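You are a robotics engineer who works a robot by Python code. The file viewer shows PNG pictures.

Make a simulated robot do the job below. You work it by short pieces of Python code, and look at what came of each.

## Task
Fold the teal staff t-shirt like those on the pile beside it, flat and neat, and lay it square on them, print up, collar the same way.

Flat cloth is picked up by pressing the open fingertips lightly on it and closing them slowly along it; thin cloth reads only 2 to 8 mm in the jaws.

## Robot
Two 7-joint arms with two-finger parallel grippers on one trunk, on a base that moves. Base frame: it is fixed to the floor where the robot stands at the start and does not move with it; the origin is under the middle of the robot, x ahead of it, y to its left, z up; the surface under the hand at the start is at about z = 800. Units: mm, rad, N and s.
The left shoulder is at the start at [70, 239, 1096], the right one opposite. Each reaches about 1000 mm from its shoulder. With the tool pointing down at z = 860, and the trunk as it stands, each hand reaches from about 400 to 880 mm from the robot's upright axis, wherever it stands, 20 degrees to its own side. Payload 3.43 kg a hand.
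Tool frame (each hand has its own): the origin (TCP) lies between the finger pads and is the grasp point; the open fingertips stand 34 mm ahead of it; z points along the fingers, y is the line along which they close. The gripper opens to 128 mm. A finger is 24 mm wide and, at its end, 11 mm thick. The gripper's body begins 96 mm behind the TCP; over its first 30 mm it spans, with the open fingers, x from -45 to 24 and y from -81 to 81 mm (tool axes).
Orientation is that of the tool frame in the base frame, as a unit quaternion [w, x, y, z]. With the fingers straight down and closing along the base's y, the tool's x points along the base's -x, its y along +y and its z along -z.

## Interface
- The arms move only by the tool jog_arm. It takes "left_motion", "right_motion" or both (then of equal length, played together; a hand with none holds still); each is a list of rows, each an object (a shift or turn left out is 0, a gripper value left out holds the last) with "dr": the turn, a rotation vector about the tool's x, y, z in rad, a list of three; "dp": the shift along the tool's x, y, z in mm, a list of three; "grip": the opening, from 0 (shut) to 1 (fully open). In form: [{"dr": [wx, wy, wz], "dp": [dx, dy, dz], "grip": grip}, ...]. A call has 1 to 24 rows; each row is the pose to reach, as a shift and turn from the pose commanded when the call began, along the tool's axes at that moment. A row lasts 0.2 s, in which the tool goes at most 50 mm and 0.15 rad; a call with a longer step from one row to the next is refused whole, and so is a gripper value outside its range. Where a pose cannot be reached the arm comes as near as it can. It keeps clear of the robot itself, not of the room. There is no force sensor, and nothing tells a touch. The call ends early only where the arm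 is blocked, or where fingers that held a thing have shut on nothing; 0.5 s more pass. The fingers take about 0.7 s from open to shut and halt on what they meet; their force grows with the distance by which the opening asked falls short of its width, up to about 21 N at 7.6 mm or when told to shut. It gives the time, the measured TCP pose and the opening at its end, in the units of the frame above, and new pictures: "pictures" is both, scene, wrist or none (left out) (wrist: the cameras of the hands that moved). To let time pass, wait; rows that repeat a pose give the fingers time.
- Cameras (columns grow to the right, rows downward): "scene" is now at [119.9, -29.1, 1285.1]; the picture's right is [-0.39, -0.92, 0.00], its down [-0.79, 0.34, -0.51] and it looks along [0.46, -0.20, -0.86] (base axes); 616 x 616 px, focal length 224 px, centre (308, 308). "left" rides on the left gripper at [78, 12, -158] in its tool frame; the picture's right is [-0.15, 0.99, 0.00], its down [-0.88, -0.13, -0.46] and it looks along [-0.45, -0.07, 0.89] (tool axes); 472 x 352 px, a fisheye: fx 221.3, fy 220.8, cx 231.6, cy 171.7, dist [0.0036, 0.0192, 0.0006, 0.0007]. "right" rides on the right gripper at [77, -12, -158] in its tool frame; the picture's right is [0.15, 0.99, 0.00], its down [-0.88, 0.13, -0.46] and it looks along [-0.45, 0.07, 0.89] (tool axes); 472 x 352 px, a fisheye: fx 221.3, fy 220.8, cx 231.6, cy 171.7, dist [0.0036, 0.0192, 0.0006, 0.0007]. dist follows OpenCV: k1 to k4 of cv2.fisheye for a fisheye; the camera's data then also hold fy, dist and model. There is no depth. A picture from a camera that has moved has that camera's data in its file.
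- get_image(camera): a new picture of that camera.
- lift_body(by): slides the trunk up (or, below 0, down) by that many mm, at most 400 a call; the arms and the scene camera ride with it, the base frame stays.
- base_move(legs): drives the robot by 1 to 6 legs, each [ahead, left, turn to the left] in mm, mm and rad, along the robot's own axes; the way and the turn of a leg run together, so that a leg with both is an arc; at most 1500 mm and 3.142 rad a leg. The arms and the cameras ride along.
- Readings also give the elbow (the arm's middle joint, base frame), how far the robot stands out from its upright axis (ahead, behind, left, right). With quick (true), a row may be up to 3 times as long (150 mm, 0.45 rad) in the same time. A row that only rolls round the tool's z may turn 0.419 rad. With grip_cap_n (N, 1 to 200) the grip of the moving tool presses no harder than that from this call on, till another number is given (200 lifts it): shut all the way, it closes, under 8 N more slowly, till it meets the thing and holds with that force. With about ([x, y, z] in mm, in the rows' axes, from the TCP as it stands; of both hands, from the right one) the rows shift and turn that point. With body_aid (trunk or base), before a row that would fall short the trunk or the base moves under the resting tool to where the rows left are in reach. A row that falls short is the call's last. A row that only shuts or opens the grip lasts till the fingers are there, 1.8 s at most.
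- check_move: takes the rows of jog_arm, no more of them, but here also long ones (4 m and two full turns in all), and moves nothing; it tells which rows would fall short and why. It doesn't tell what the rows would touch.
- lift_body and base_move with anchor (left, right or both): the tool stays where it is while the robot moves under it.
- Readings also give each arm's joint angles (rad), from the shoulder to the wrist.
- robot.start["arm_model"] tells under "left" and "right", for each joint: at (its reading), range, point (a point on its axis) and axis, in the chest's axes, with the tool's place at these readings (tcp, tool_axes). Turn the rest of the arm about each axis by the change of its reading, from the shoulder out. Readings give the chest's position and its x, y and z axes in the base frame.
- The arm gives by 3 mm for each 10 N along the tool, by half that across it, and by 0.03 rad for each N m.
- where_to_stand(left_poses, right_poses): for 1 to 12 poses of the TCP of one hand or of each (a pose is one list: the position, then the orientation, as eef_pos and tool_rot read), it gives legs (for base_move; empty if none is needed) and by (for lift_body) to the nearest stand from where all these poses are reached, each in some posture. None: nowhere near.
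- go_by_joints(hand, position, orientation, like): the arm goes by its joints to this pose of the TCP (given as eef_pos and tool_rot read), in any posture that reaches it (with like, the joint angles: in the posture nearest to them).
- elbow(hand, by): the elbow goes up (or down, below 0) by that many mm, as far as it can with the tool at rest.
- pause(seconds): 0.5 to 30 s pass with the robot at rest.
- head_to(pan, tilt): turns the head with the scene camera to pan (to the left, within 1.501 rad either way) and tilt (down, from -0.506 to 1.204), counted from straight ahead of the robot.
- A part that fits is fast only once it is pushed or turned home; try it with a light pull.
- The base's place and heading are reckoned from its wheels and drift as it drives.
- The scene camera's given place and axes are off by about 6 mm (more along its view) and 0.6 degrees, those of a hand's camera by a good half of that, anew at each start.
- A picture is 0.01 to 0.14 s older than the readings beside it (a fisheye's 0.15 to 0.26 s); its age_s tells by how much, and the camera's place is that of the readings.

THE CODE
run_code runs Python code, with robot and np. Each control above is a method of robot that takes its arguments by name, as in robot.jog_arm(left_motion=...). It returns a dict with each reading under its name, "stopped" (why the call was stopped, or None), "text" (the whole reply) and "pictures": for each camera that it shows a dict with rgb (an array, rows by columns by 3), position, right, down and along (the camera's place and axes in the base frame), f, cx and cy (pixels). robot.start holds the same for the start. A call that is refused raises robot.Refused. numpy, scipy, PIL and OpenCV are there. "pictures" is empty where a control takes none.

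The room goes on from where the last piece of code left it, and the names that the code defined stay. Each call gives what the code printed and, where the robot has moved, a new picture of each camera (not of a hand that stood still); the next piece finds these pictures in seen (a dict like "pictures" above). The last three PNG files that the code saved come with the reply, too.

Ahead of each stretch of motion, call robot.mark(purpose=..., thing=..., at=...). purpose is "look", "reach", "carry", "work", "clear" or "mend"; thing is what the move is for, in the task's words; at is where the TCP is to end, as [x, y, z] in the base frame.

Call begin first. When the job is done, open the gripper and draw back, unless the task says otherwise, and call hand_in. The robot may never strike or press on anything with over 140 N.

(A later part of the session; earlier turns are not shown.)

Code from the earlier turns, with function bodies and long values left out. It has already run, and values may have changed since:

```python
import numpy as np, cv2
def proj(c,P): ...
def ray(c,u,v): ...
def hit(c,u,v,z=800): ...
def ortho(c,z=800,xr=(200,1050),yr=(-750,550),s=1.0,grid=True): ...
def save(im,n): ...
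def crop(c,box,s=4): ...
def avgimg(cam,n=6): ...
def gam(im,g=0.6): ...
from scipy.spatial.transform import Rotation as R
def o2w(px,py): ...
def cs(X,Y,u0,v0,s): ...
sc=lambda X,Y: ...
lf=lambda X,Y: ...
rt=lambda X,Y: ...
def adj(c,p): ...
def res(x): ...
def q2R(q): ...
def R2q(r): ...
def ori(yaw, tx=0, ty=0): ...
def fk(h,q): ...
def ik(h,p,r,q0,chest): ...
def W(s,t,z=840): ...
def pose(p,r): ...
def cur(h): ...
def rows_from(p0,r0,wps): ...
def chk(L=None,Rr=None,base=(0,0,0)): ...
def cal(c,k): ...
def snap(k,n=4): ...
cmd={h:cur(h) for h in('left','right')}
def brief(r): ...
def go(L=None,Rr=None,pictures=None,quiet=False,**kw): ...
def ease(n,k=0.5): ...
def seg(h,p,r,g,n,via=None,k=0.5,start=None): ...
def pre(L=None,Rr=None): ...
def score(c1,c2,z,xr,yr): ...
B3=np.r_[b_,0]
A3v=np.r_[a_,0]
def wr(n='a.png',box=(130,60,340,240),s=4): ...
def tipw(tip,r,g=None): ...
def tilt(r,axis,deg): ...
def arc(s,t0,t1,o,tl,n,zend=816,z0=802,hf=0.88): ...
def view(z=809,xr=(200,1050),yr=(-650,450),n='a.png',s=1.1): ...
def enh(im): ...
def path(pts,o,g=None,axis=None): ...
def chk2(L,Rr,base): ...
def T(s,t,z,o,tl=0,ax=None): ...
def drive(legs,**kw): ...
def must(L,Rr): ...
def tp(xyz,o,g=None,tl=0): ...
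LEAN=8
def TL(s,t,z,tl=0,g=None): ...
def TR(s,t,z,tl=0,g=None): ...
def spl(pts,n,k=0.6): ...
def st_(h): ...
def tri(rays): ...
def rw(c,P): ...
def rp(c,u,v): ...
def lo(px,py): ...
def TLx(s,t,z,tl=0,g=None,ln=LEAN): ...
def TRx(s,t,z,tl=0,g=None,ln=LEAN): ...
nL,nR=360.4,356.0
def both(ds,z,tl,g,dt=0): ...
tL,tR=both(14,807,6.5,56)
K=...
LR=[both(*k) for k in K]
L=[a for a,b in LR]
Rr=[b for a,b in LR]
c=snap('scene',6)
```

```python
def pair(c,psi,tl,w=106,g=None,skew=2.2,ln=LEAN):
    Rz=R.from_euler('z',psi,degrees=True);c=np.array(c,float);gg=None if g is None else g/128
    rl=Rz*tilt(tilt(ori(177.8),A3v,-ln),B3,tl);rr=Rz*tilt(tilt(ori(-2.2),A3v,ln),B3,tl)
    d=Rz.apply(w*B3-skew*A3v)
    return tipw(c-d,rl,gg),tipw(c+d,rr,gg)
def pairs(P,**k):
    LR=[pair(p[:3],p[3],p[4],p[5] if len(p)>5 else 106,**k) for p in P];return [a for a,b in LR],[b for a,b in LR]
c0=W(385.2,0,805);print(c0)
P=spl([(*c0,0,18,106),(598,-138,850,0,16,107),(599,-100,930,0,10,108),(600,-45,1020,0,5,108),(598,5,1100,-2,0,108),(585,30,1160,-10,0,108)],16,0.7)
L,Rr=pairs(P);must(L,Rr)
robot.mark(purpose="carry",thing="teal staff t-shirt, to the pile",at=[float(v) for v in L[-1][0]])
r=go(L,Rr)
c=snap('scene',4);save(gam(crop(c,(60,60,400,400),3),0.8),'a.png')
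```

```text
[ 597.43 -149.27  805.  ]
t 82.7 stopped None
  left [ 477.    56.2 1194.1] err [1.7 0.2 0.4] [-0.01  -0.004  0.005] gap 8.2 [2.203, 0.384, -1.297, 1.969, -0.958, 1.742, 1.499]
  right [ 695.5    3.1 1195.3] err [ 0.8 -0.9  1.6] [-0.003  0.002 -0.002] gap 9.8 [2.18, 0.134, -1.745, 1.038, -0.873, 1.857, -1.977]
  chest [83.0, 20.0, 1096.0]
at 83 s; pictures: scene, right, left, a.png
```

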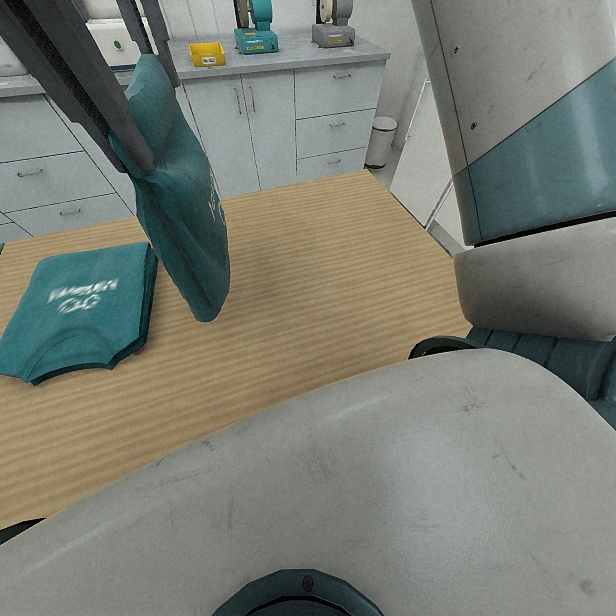

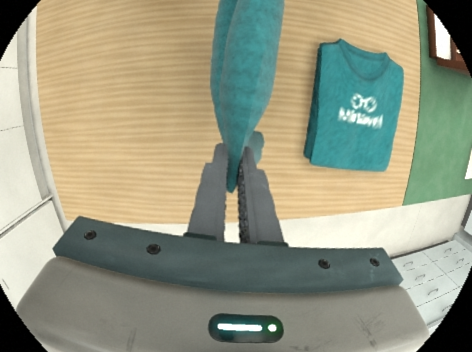

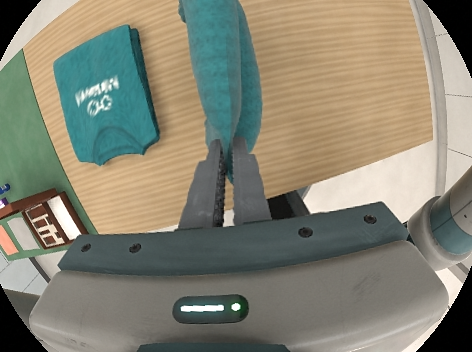

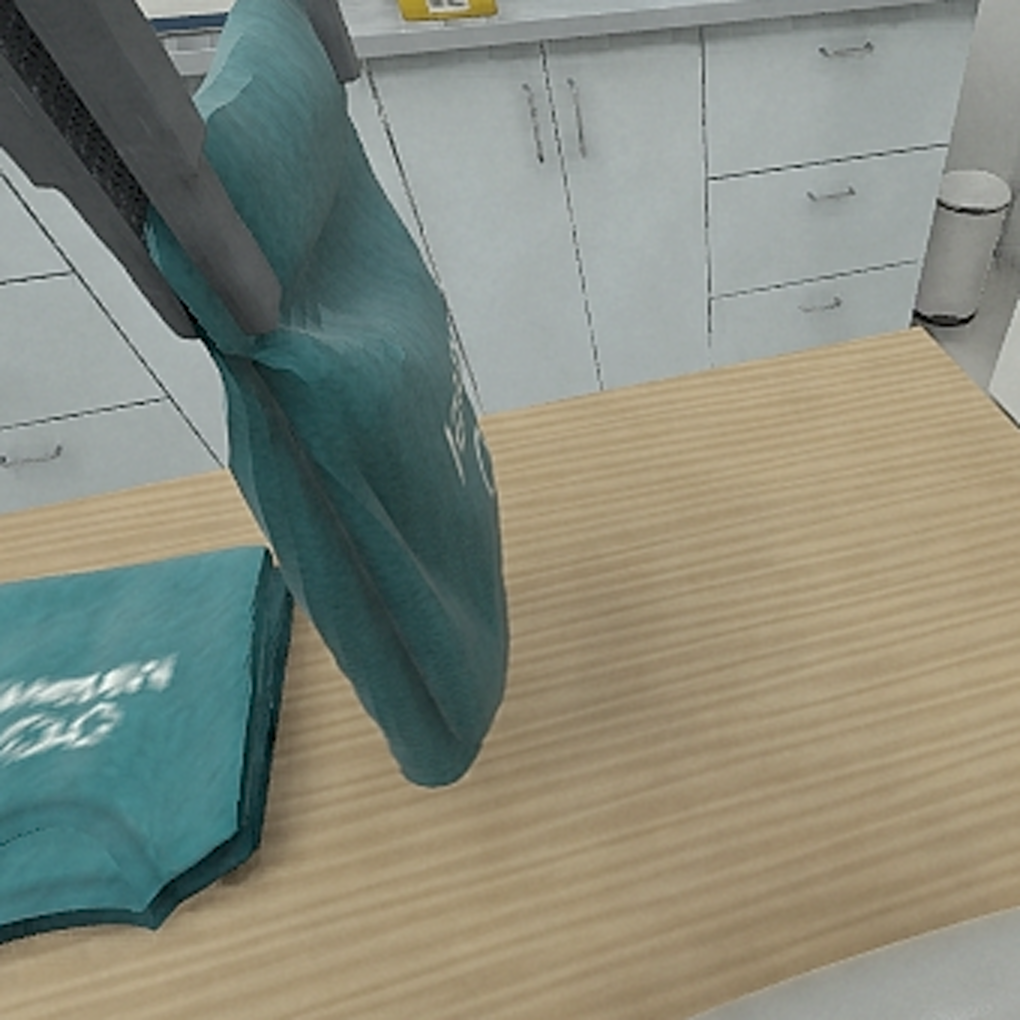

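```python
PSI=-94.2
c1=np.array([585,30,1160.]);c2=np.array([410,49,1163.])
P=[(*(c1+(c2-c1)*u),-10+(PSI+10)*u,-10*u,108) for u in ease(16,0.6)]
L,Rr=pairs(P);must(L,Rr)
# laying, as seen from the coming stand
u_=np.array([0.993,-0.118,0]);v_=np.array([0.118,0.993,0]);PC=np.array([662,359,0.])
def PP(a,z,b=0): return PC+a*u_+b*v_+[0,0,z]
Q=[(*PP(-190,1125),PSI,-10,108),(*PP(-100,1080),PSI,-15,108),(*PP(30,960),PSI,-25,108),(*PP(125,858),PSI,-35,108),(*PP(200,870),PSI,-5,108)]
L2,R2=pairs(Q);sh=np.array([48,335,0])
print(chk(L[3::4]+[(w[0]-sh,w[1]) for w in L2],Rr[3::4]+[(w[0]-sh,w[1]) for w in R2]))
robot.mark(purpose="carry",thing="teal staff t-shirt, to the pile",at=[float(v) for v in L[-1][0]+sh])
r=go(L,Rr)
c=snap('scene',4);save(gam(crop(c,(0,100,400,500),3),0.8),'a.png')
```

```text
every row is in reach
t 86.8 stopped None
  left [ 432.6  160.1 1195.6] err [ 2.  -0.  -0.6] [-0.002  0.009  0.005] gap 8.0 [2.025, 0.632, -1.112, 2.019, -0.677, 1.85, 0.026]
  right [ 401.1  -64.6 1197.7] err [ 0.1 -1.2  1.5] [ 0.001  0.008 -0.005] gap 9.5 [2.677, 0.572, -1.883, 2.072, -0.419, 1.374, -0.173]
  chest [81.8, 20.0, 1095.7]
at 87 s; pictures: scene, right, left, a.png
```

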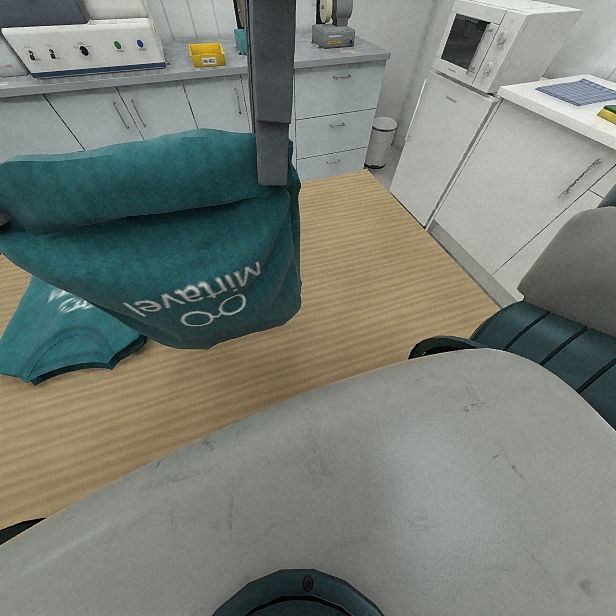

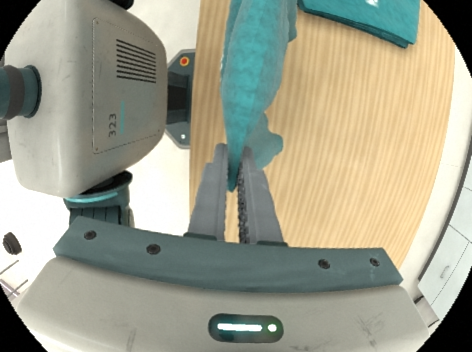

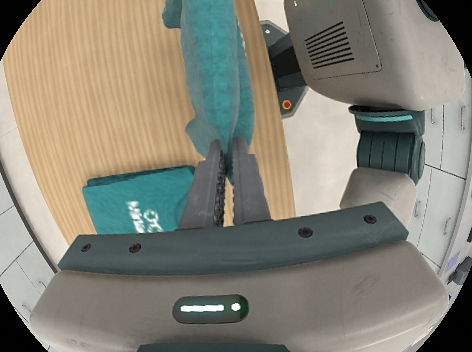

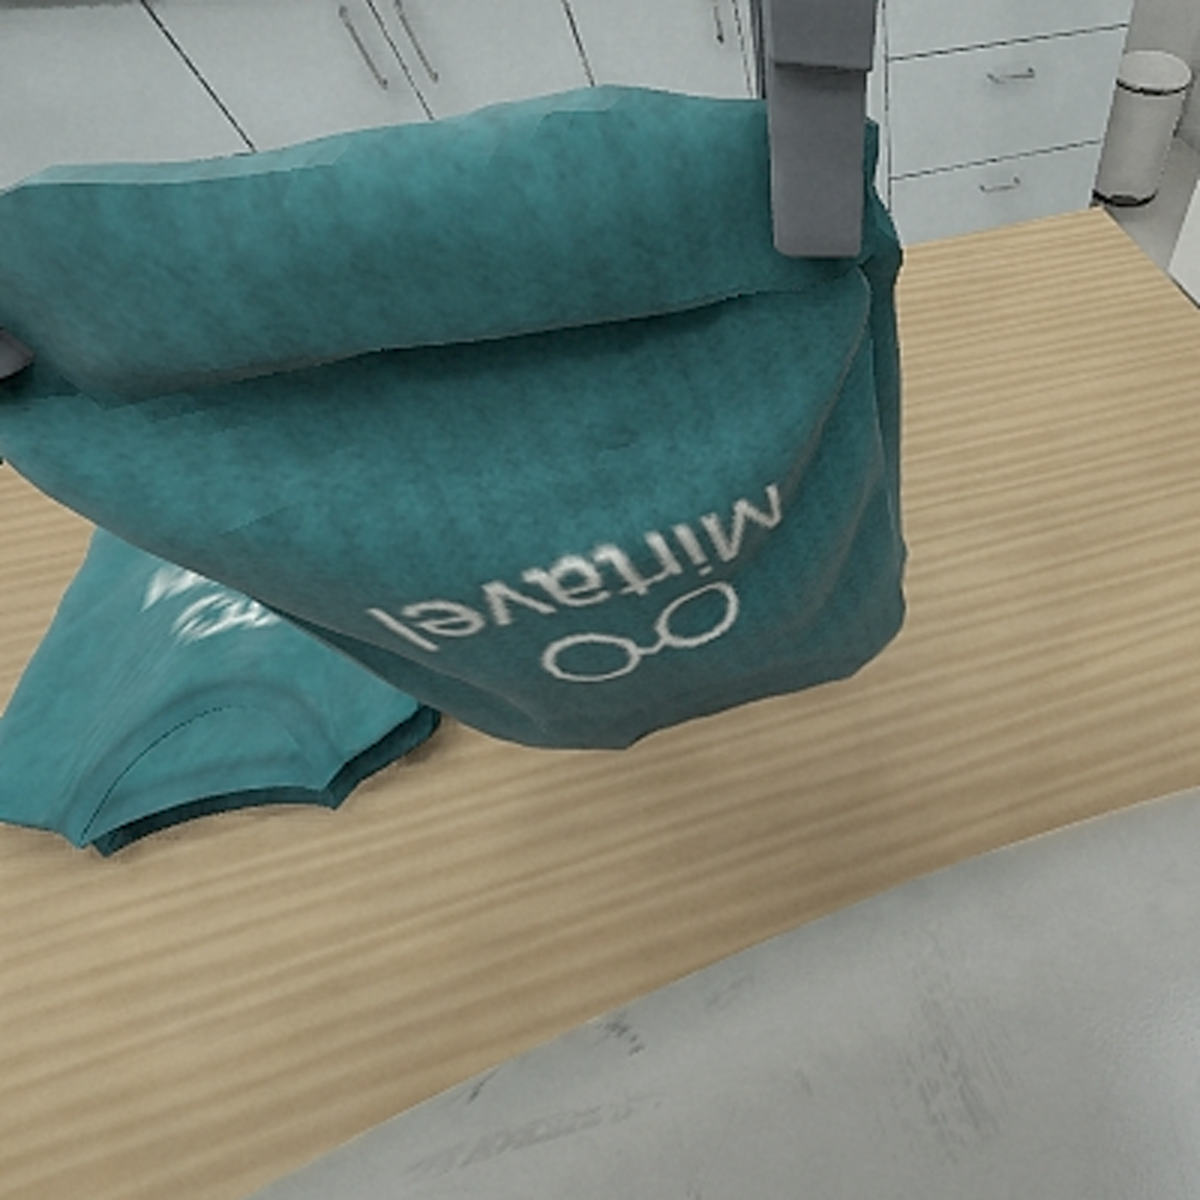

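```python
c=snap('scene',8);cl=snap('left',8);cr=snap('right',8);V6=dict(scene=c,left=cl,right=cr)
save(enh(gam(crop(c,(80,240,320,370),5),0.7)),'a.png')
save(enh(crop(cl,(140,0,290,200),6)),'b.png');save(enh(crop(cr,(180,0,330,200),6)),'c.png')
print(c['position'],cl['position'],cr['position'])
```

```text
[ 193.93   -11.849 1285.658] [ 444.346  105.894 1362.368] [ 425.867  -13.581 1364.211]
at 88 s; pictures: a.png, b.png, c.png
```

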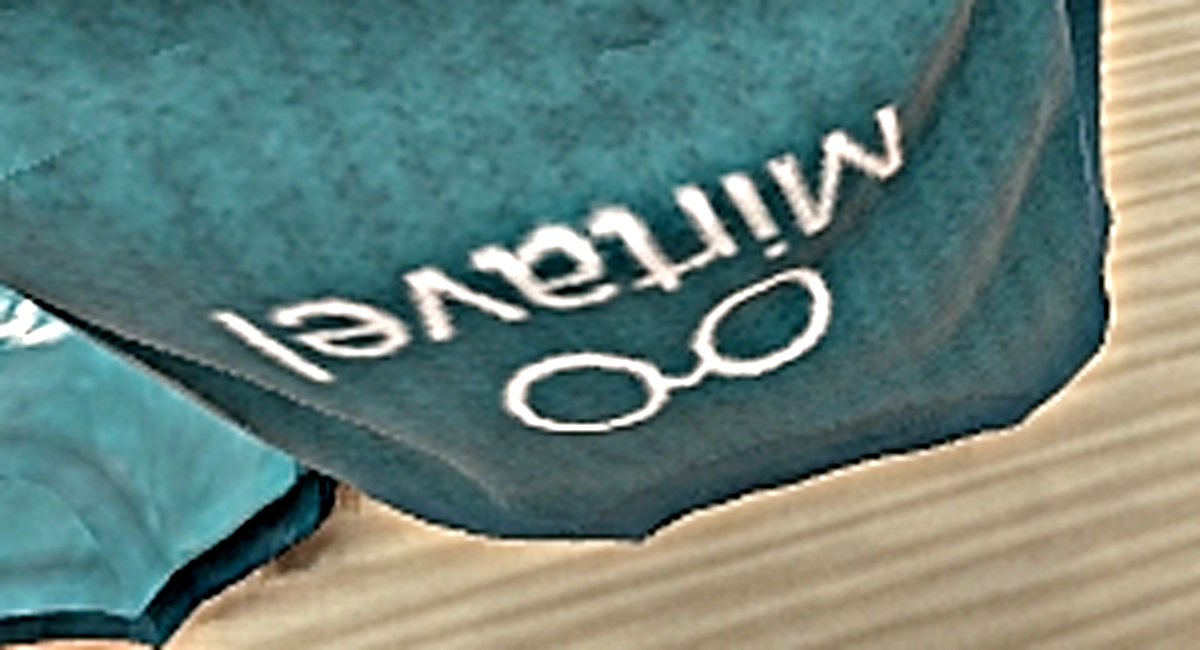

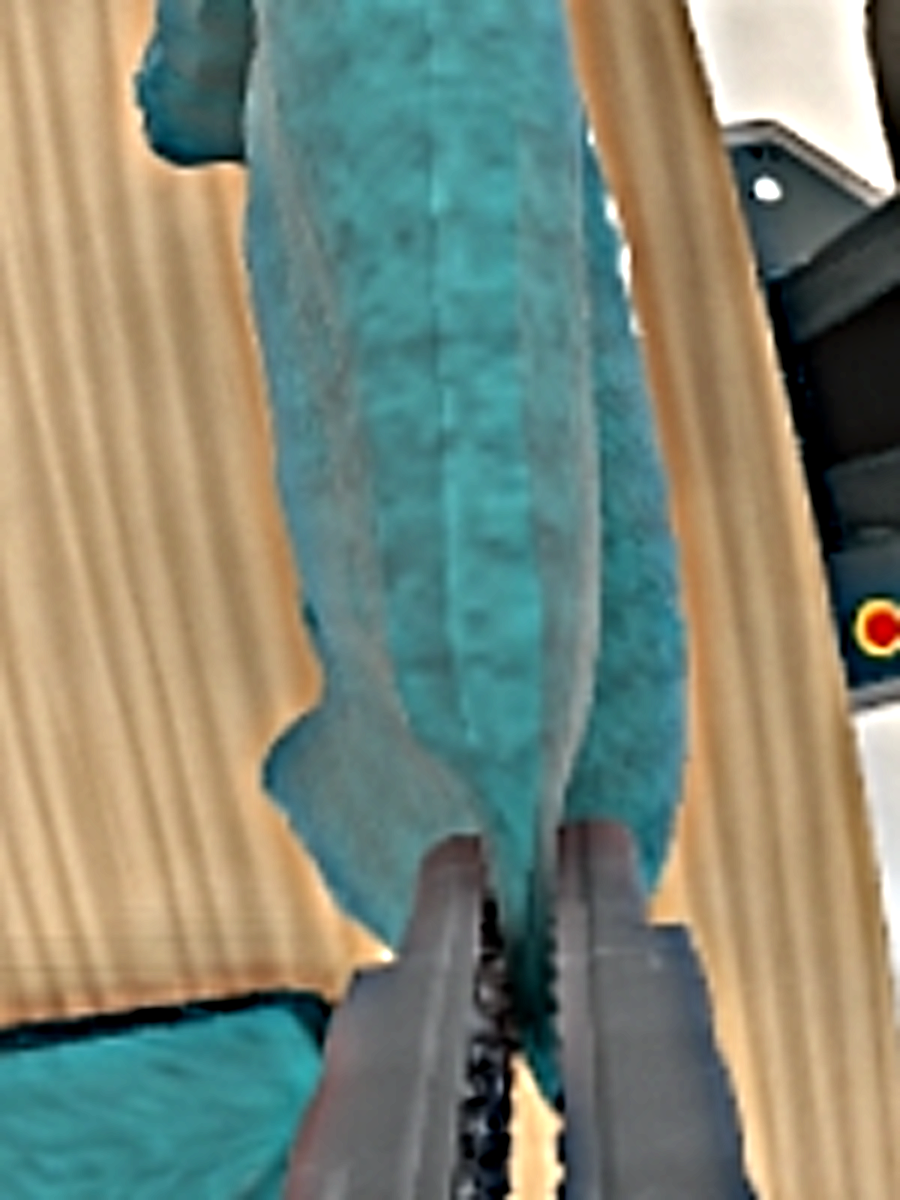

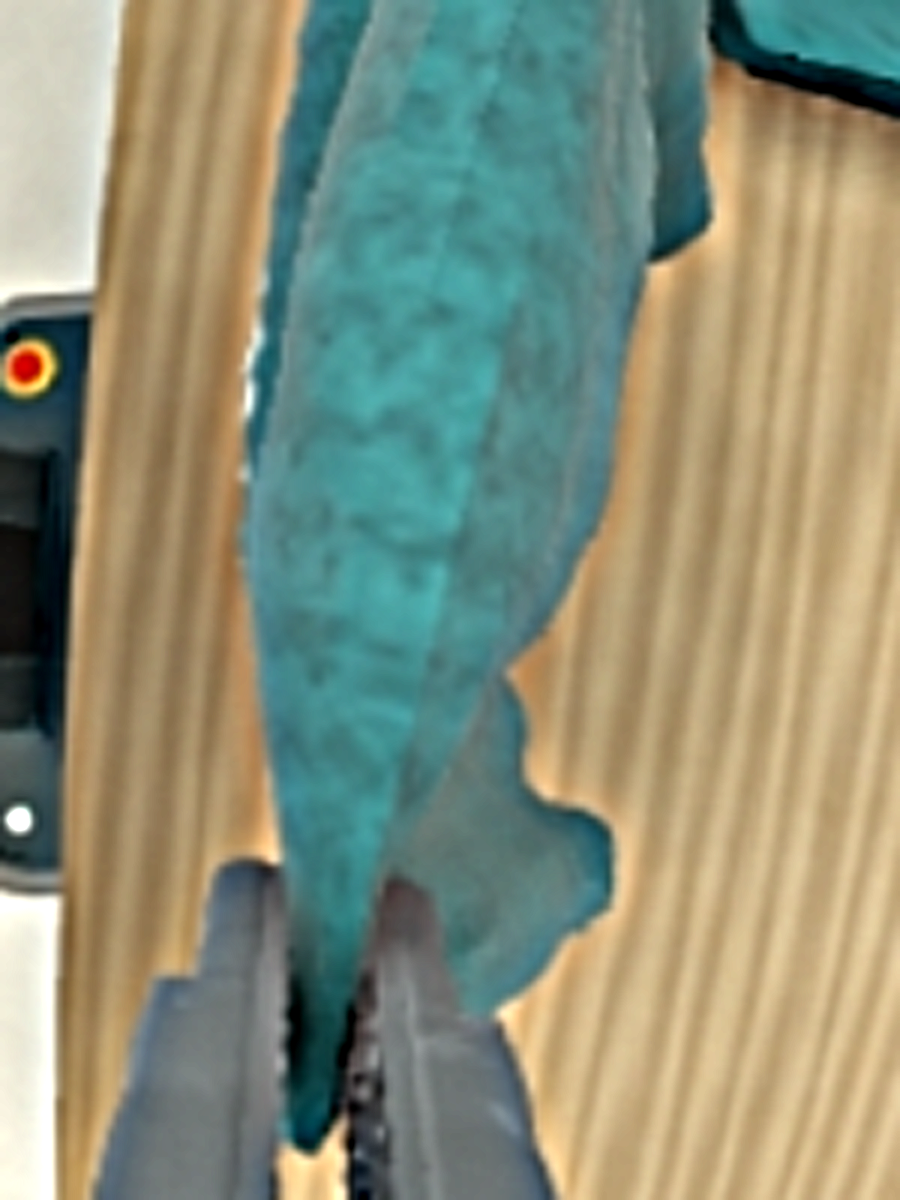

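```python
print('hem right',tri([rp(cl,*cs(138,90,140,0,6)),rp(cr,*cs(612,860,180,0,6))]))
print('hem left',tri([rp(cl,*cs(263,770,140,0,6)),rp(cr,*cs(710,215,180,0,6))]))
for z in(850,870,890):
    a=hit(c,*cs(640,540,80,240,5),z);b=hit(c,*cs(1025,425,80,240,5),z);print(z,a.round(),b.round(),np.linalg.norm(a-b).round(),hit(c,*cs(1105,345,80,240,5),z).round(),hit(c,*cs(400,515,80,240,5),z).round())
```

```text
hem right (array([458.9, -76.9, 969. ]), [0.1, 0.1])
hem left (array([483.9, 139.8, 912.7]), [1.2, 1.2])
850 [421. 108. 850.] [410. -54. 850.] 163.0 [ 434. -101.  850.] [470. 196. 850.]
870 [411. 102. 870.] [400. -52. 870.] 155.0 [423. -97. 870.] [457. 187. 870.]
890 [400.  97. 890.] [390. -50. 890.] 148.0 [412. -93. 890.] [445. 177. 890.]
at 88 s; pictures: none, as the robot has not moved
```

```python
robot.mark(purpose="carry",thing="teal staff t-shirt, to the pile",at=[float(v) for v in PP(-225,1197,114)])
r=drive([[38,343,0]])
c=snap('scene',6);cl=snap('left',6);cr=snap('right',6);V7=dict(scene=c,left=cl,right=cr)
save(enh(ortho(cl,838,(380,900),(150,600),2)),'a.png');save(enh(ortho(cr,838,(380,900),(150,600),2)),'b.png')
```

```text
[117.9, 359.0, -0.004]
t 90.7 stopped None
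  left [ 473.2  504.6 1195.5] err [ 2.  -0.  -0.6] [-0.002  0.009  0.005] gap 8.0 [2.025, 0.632, -1.112, 2.019, -0.677, 1.85, 0.026]
  right [ 442.1  279.5 1197.7] err [ 0.1 -1.2  1.5] [ 0.001  0.008 -0.005] gap 9.5 [2.677, 0.571, -1.885, 2.07, -0.417, 1.375, -0.168]
  chest [122.3, 364.5, 1095.7]
at 91 s; pictures: scene, right, left, a.png, b.png
```

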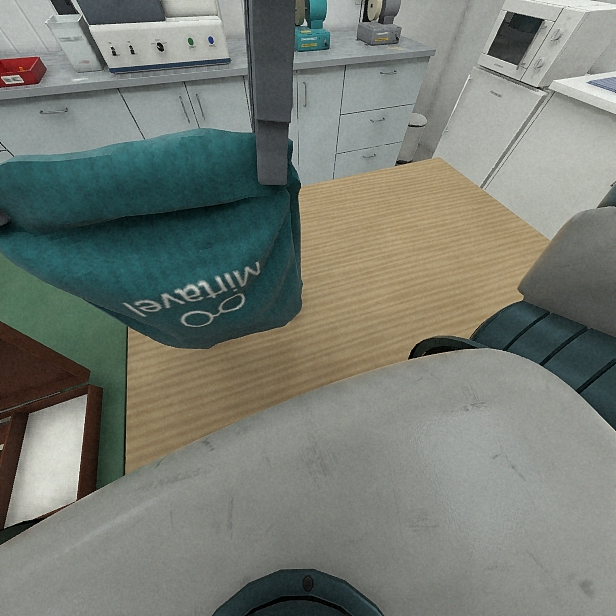

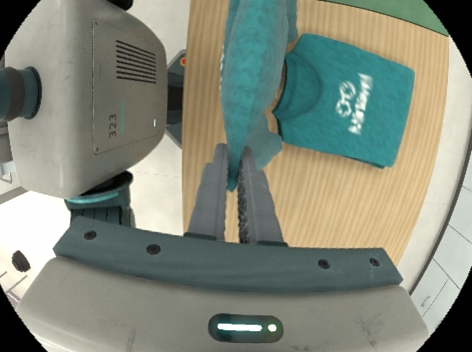

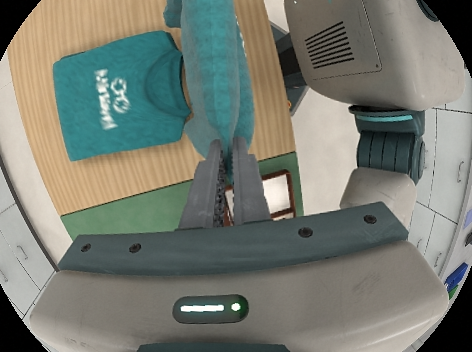

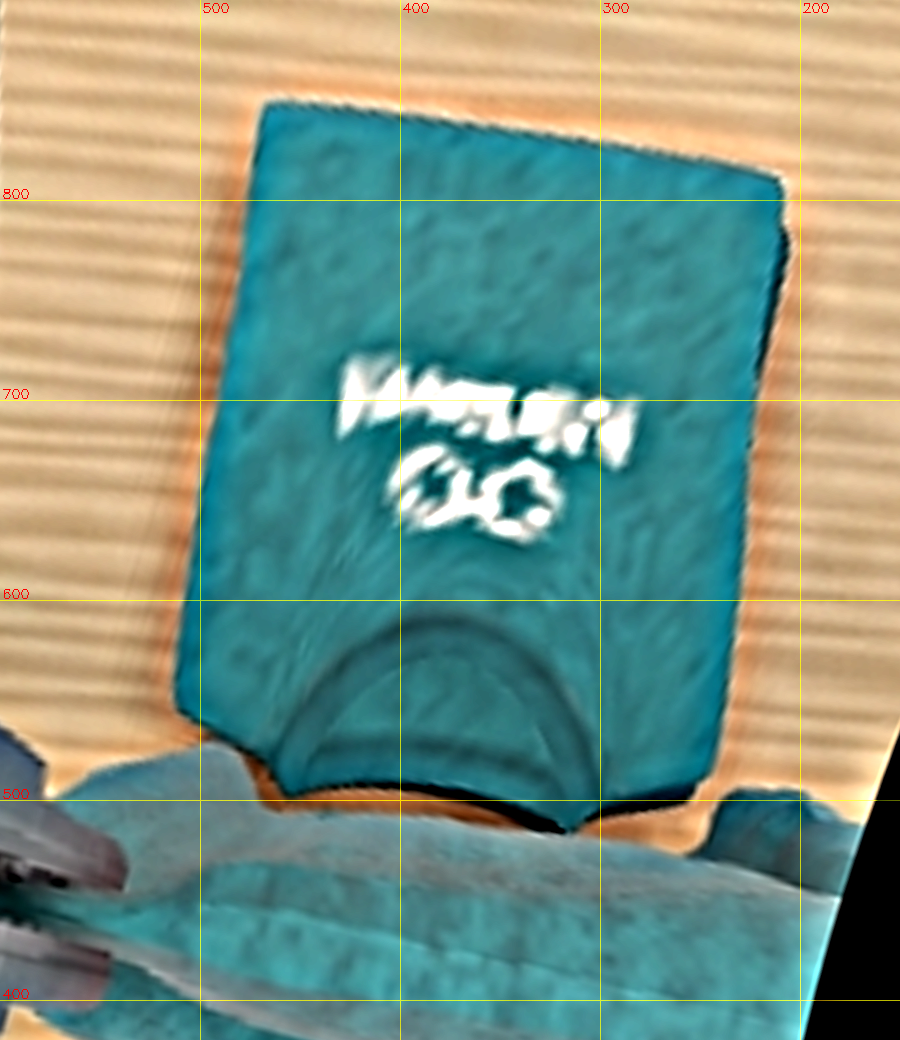

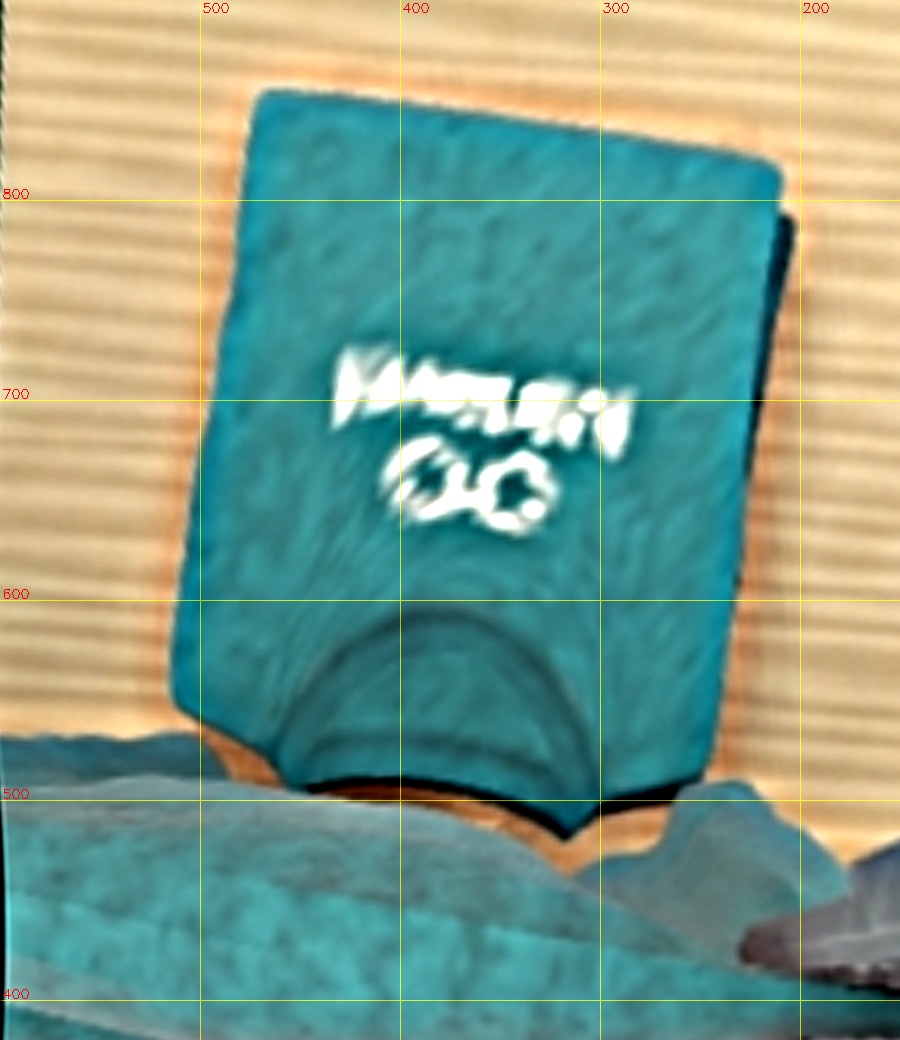

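```python
PC=np.array([664,360,0.])
def tipc():
    T_=[cmd[h][0]+34*cmd[h][1].apply([0,0,1]) for h in('left','right')];m=(T_[0]+T_[1])/2;d=T_[1]-T_[0]
    return m,(m-PC)@u_,(m-PC)@v_,np.degrees(np.arctan2(d[1],d[0])),np.linalg.norm(d)/2
print(tipc())
c1=tipc()[0];c2=PP(-245,1104,6)
P=[(*(c1+(c2-c1)*u+np.array([-8,0,8])*np.sin(np.pi*u)),PSI,-10-20*u,108) for u in ease(6,0.8)]
L,Rr=pairs(P);must(L,Rr)
robot.mark(purpose="carry",thing="teal staff t-shirt, lay it on the pile",at=[float(v) for v in PP(125,880,108)])
r=go(L,Rr)
c=snap('scene',6);cl=snap('left',8);cr=snap('right',8)
save(enh(gam(crop(c,(40,160,340,420),4),0.7)),'a.png')
save(enh(crop(cl,(150,0,320,200),5)),'b.png');save(enh(crop(cr,(150,0,320,200),5)),'c.png')
print(c['position'],cl['position'],cr['position'])
```

```text
(array([ 450.759,  393.271, 1162.951]), np.float64(-215.67423724844065), np.float64(7.875343149670401), np.float64(-97.47020647145), np.float64(108.24205062303012))
t 94.1 stopped None
  left [ 455.2  504.4 1133. ] err [ 2.3 -0.4 -0.2] [-0.002  0.004  0.008] gap 8.0 [1.848, 0.641, -1.192, 2.054, -0.546, 1.801, 0.056]
  right [ 423.2  279.5 1135. ] err [-0.2 -1.7  1.8] [-0.     0.009 -0.012] gap 9.5 [2.475, 0.588, -1.932, 2.136, -0.293, 1.319, -0.22]
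  chest [122.6, 363.8, 1095.3]
[ 234.724  331.855 1285.259] [ 522.404  443.399 1283.652] [ 502.923  324.353 1285.296]
at 94 s; pictures: scene, right, left, a.png, b.png, c.png
```

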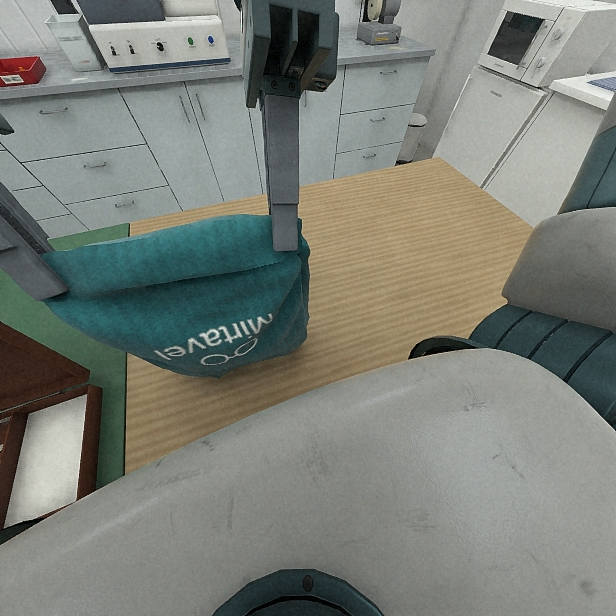

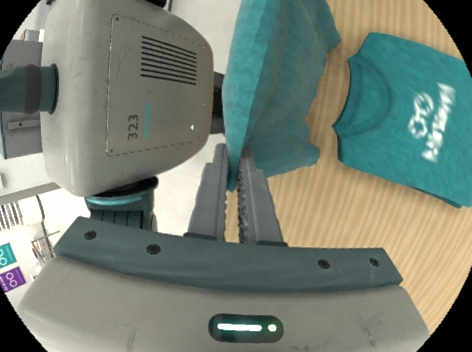

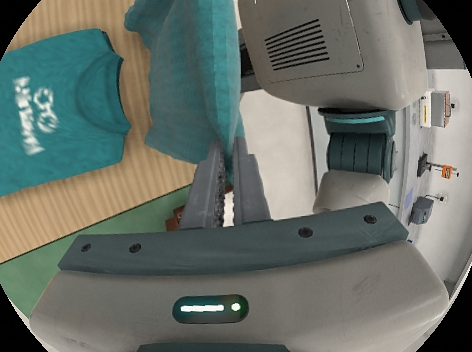

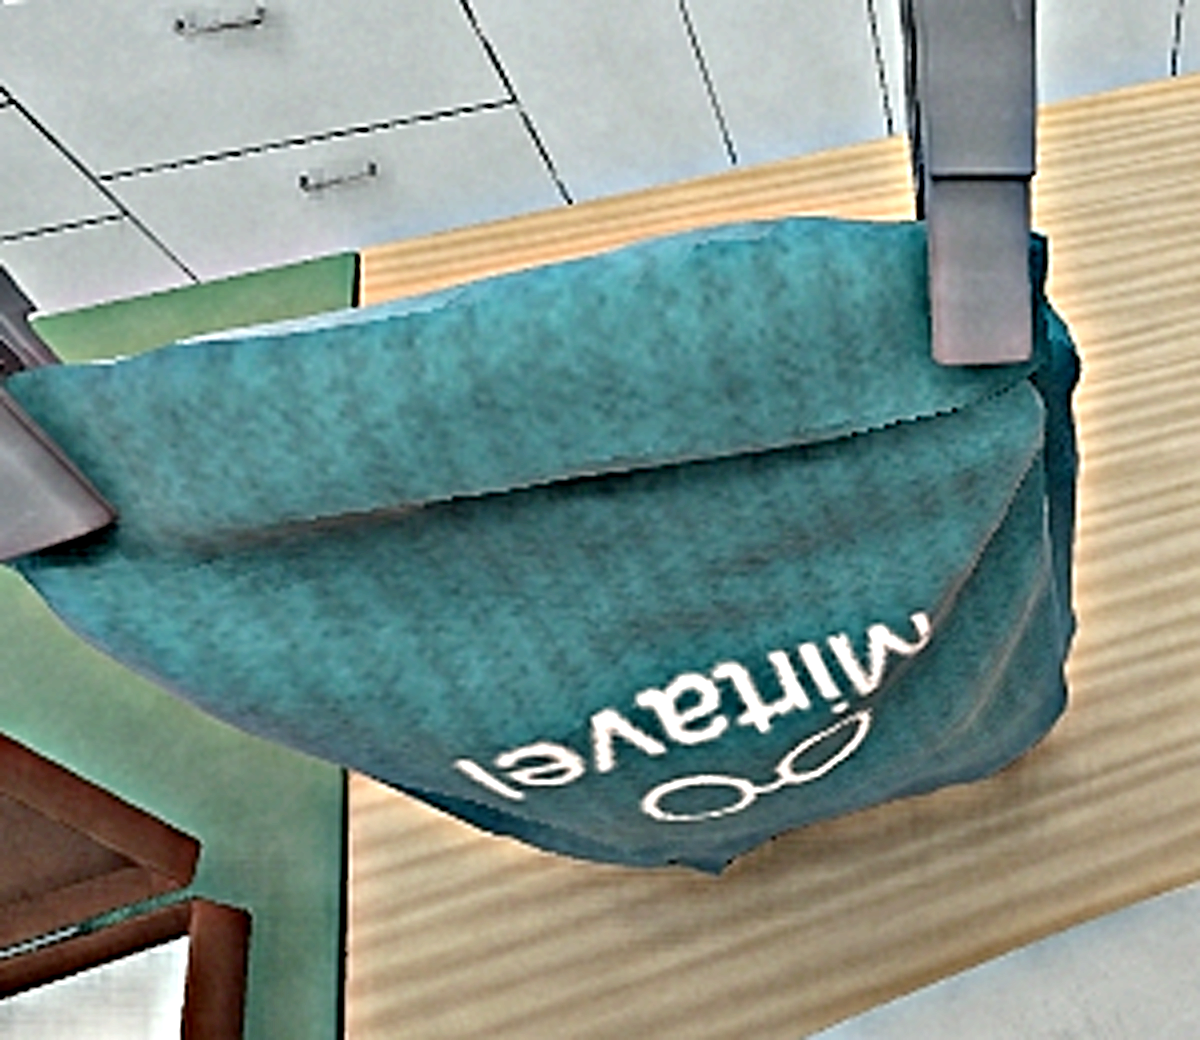

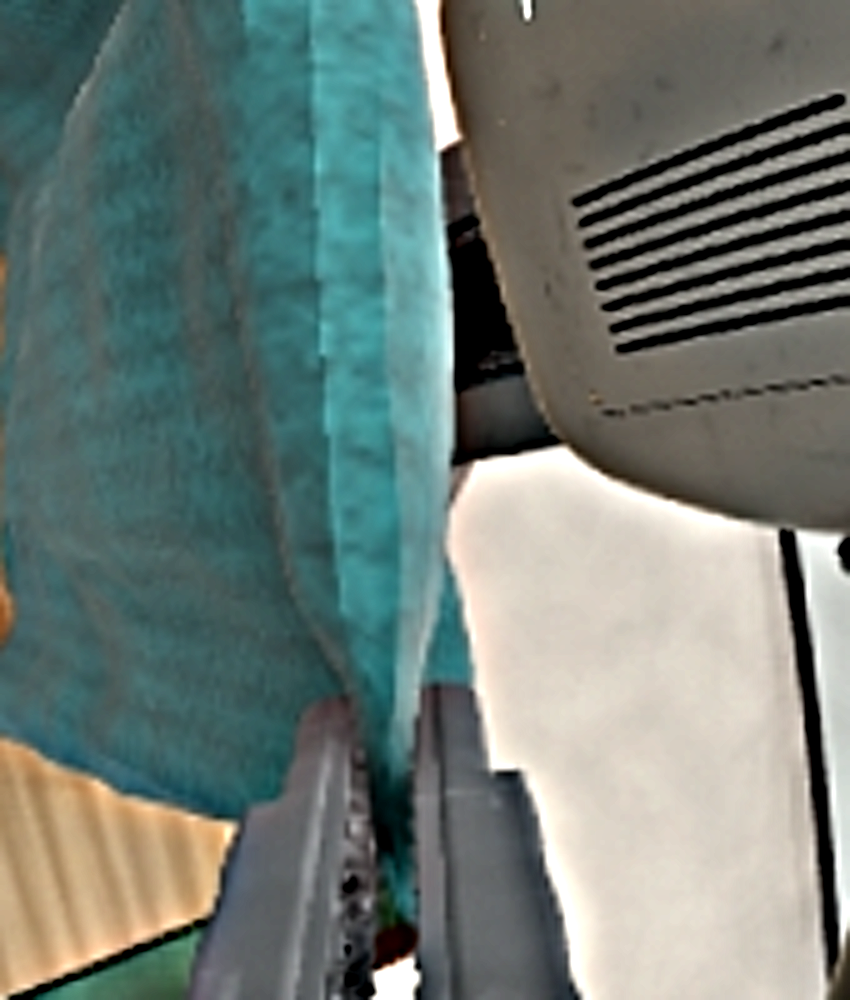

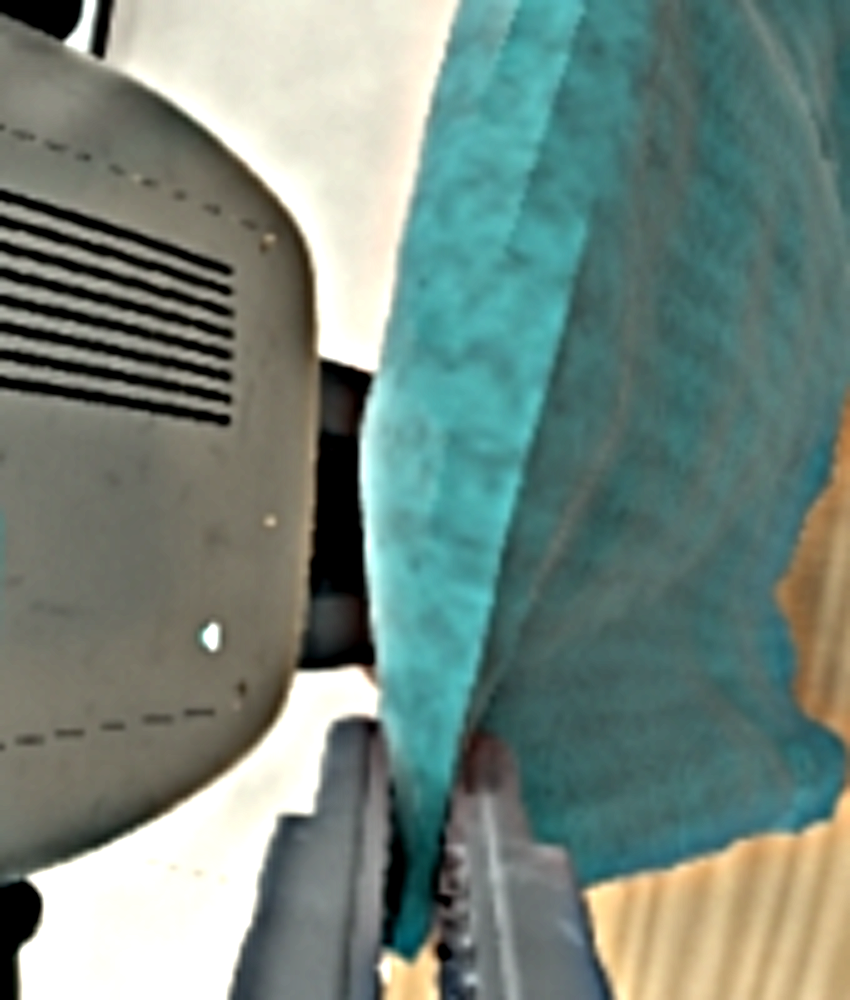

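```python
save(np.hstack([enh(gam(ortho(k,815,(330,620),(180,580),2.2),0.8)) for k in(cl,cr)]),'a.png')
save(np.hstack([enh(crop(cl,(100,0,260,190),5)),enh(crop(cr,(215,0,375,190),5))]),'b.png')
for z in(810,825,840):
    a=hit(c,*cs(722,876,40,160,4),z);b=hit(c,*cs(995,775,40,160,4),z);print(z,a.round(),b.round(),np.linalg.norm(a-b).round(),hit(c,*cs(1068,712,40,160,4),z).round())
```

```text
810 [405. 451. 810.] [401. 302. 810.] 149.0 [419. 250. 810.]
825 [399. 447. 825.] [395. 303. 825.] 144.0 [414. 253. 825.]
840 [394. 443. 840.] [390. 304. 840.] 140.0 [408. 255. 840.]
at 94 s; pictures: a.png, b.png
```

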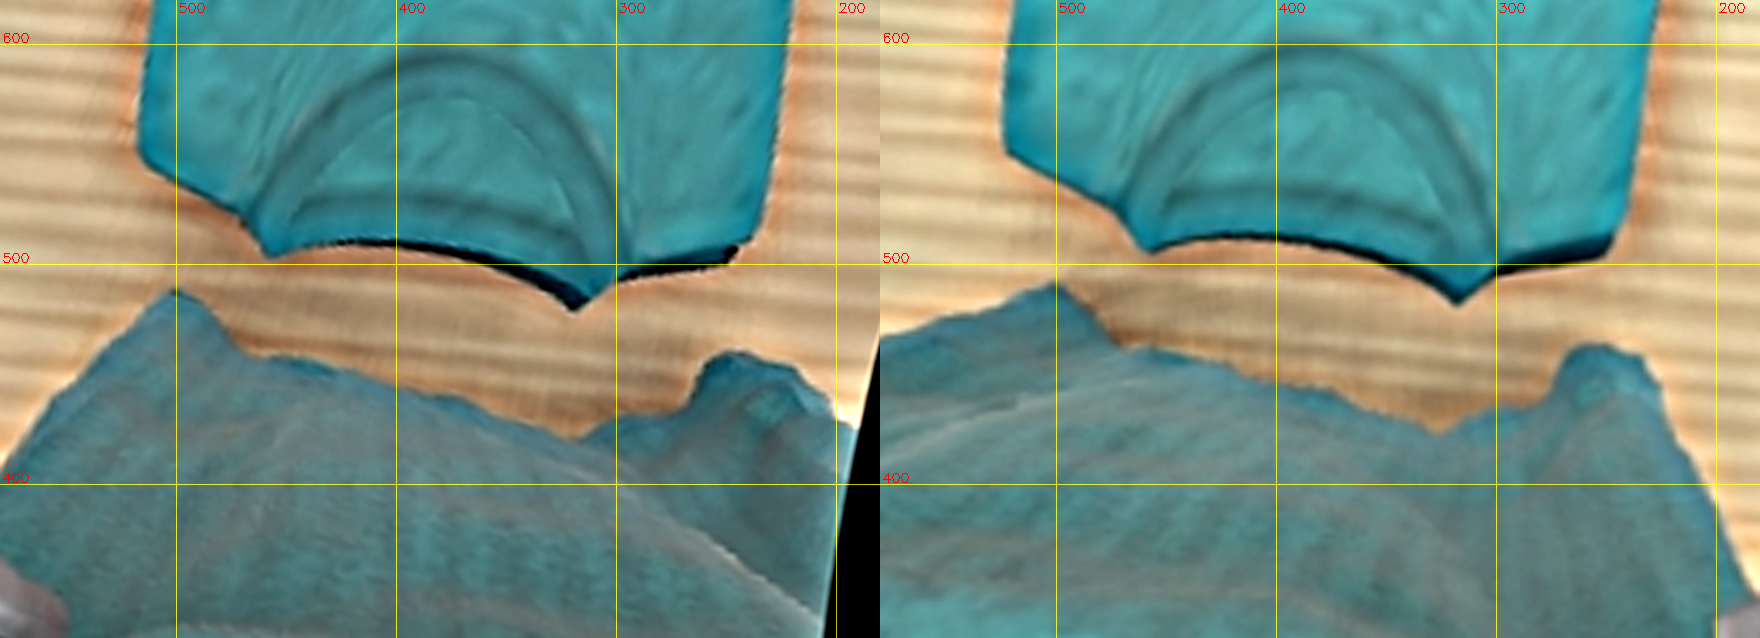

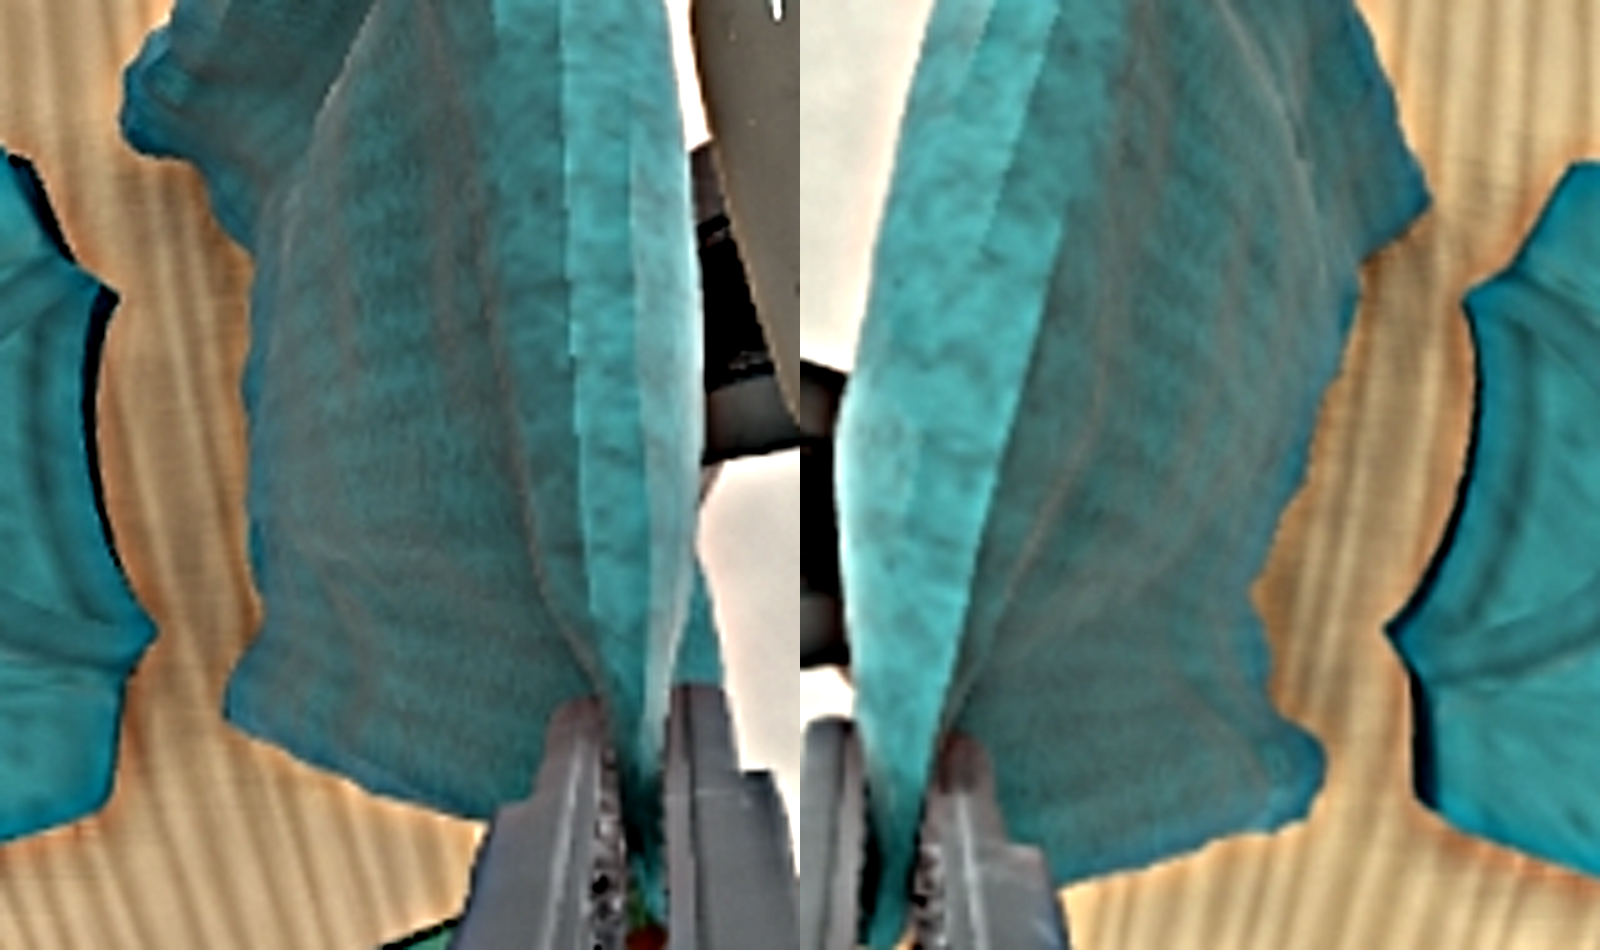

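```python
def lay(pts,n,k=0.6):
    P=spl(pts,n,k) # a,b,z,psi,tilt
    return pairs([(*PP(p[0],p[2],p[1]),p[3],p[4],108) for p in P])
L,Rr=lay([(-245,6,1104,PSI,-30),(-205,19,1098,PSI,-30),(-150,22,1092,PSI,-30),(-100,21,1075,-94.4,-30),(-50,17,1045,-94.6,-31)],12)
must(L,Rr);r=go(L,Rr)
c=snap('scene',6);cl=snap('left',6);cr=snap('right',6)
save(enh(gam(crop(c,(60,120,360,400),4),0.7)),'a.png')
save(enh(gam(ortho(c,845,(380,700),(180,580),2.5),0.7)),'b.png')
save(np.hstack([enh(gam(ortho(k,838,(400,880),(180,580),2),0.8)) for k in(cl,cr)]),'c.png')
```

```text
t 97.3 stopped None
  left [ 650.8  490.9 1073.3] err [ 1.7 -1.5 -0.6] [-0.001  0.006  0.001] gap 8.0 [1.951, 0.48, -1.7, 1.471, -0.717, 1.862, -0.567]
  right [ 617.8  268.7 1075.3] err [-0.2 -0.3  1.4] [-0.002  0.003 -0.008] gap 9.5 [2.201, 0.464, -2.044, 1.627, -0.476, 1.532, -0.497]
  chest [123.8, 363.6, 1095.4]
at 98 s; pictures: scene, right, left, a.png, b.png, c.png
```

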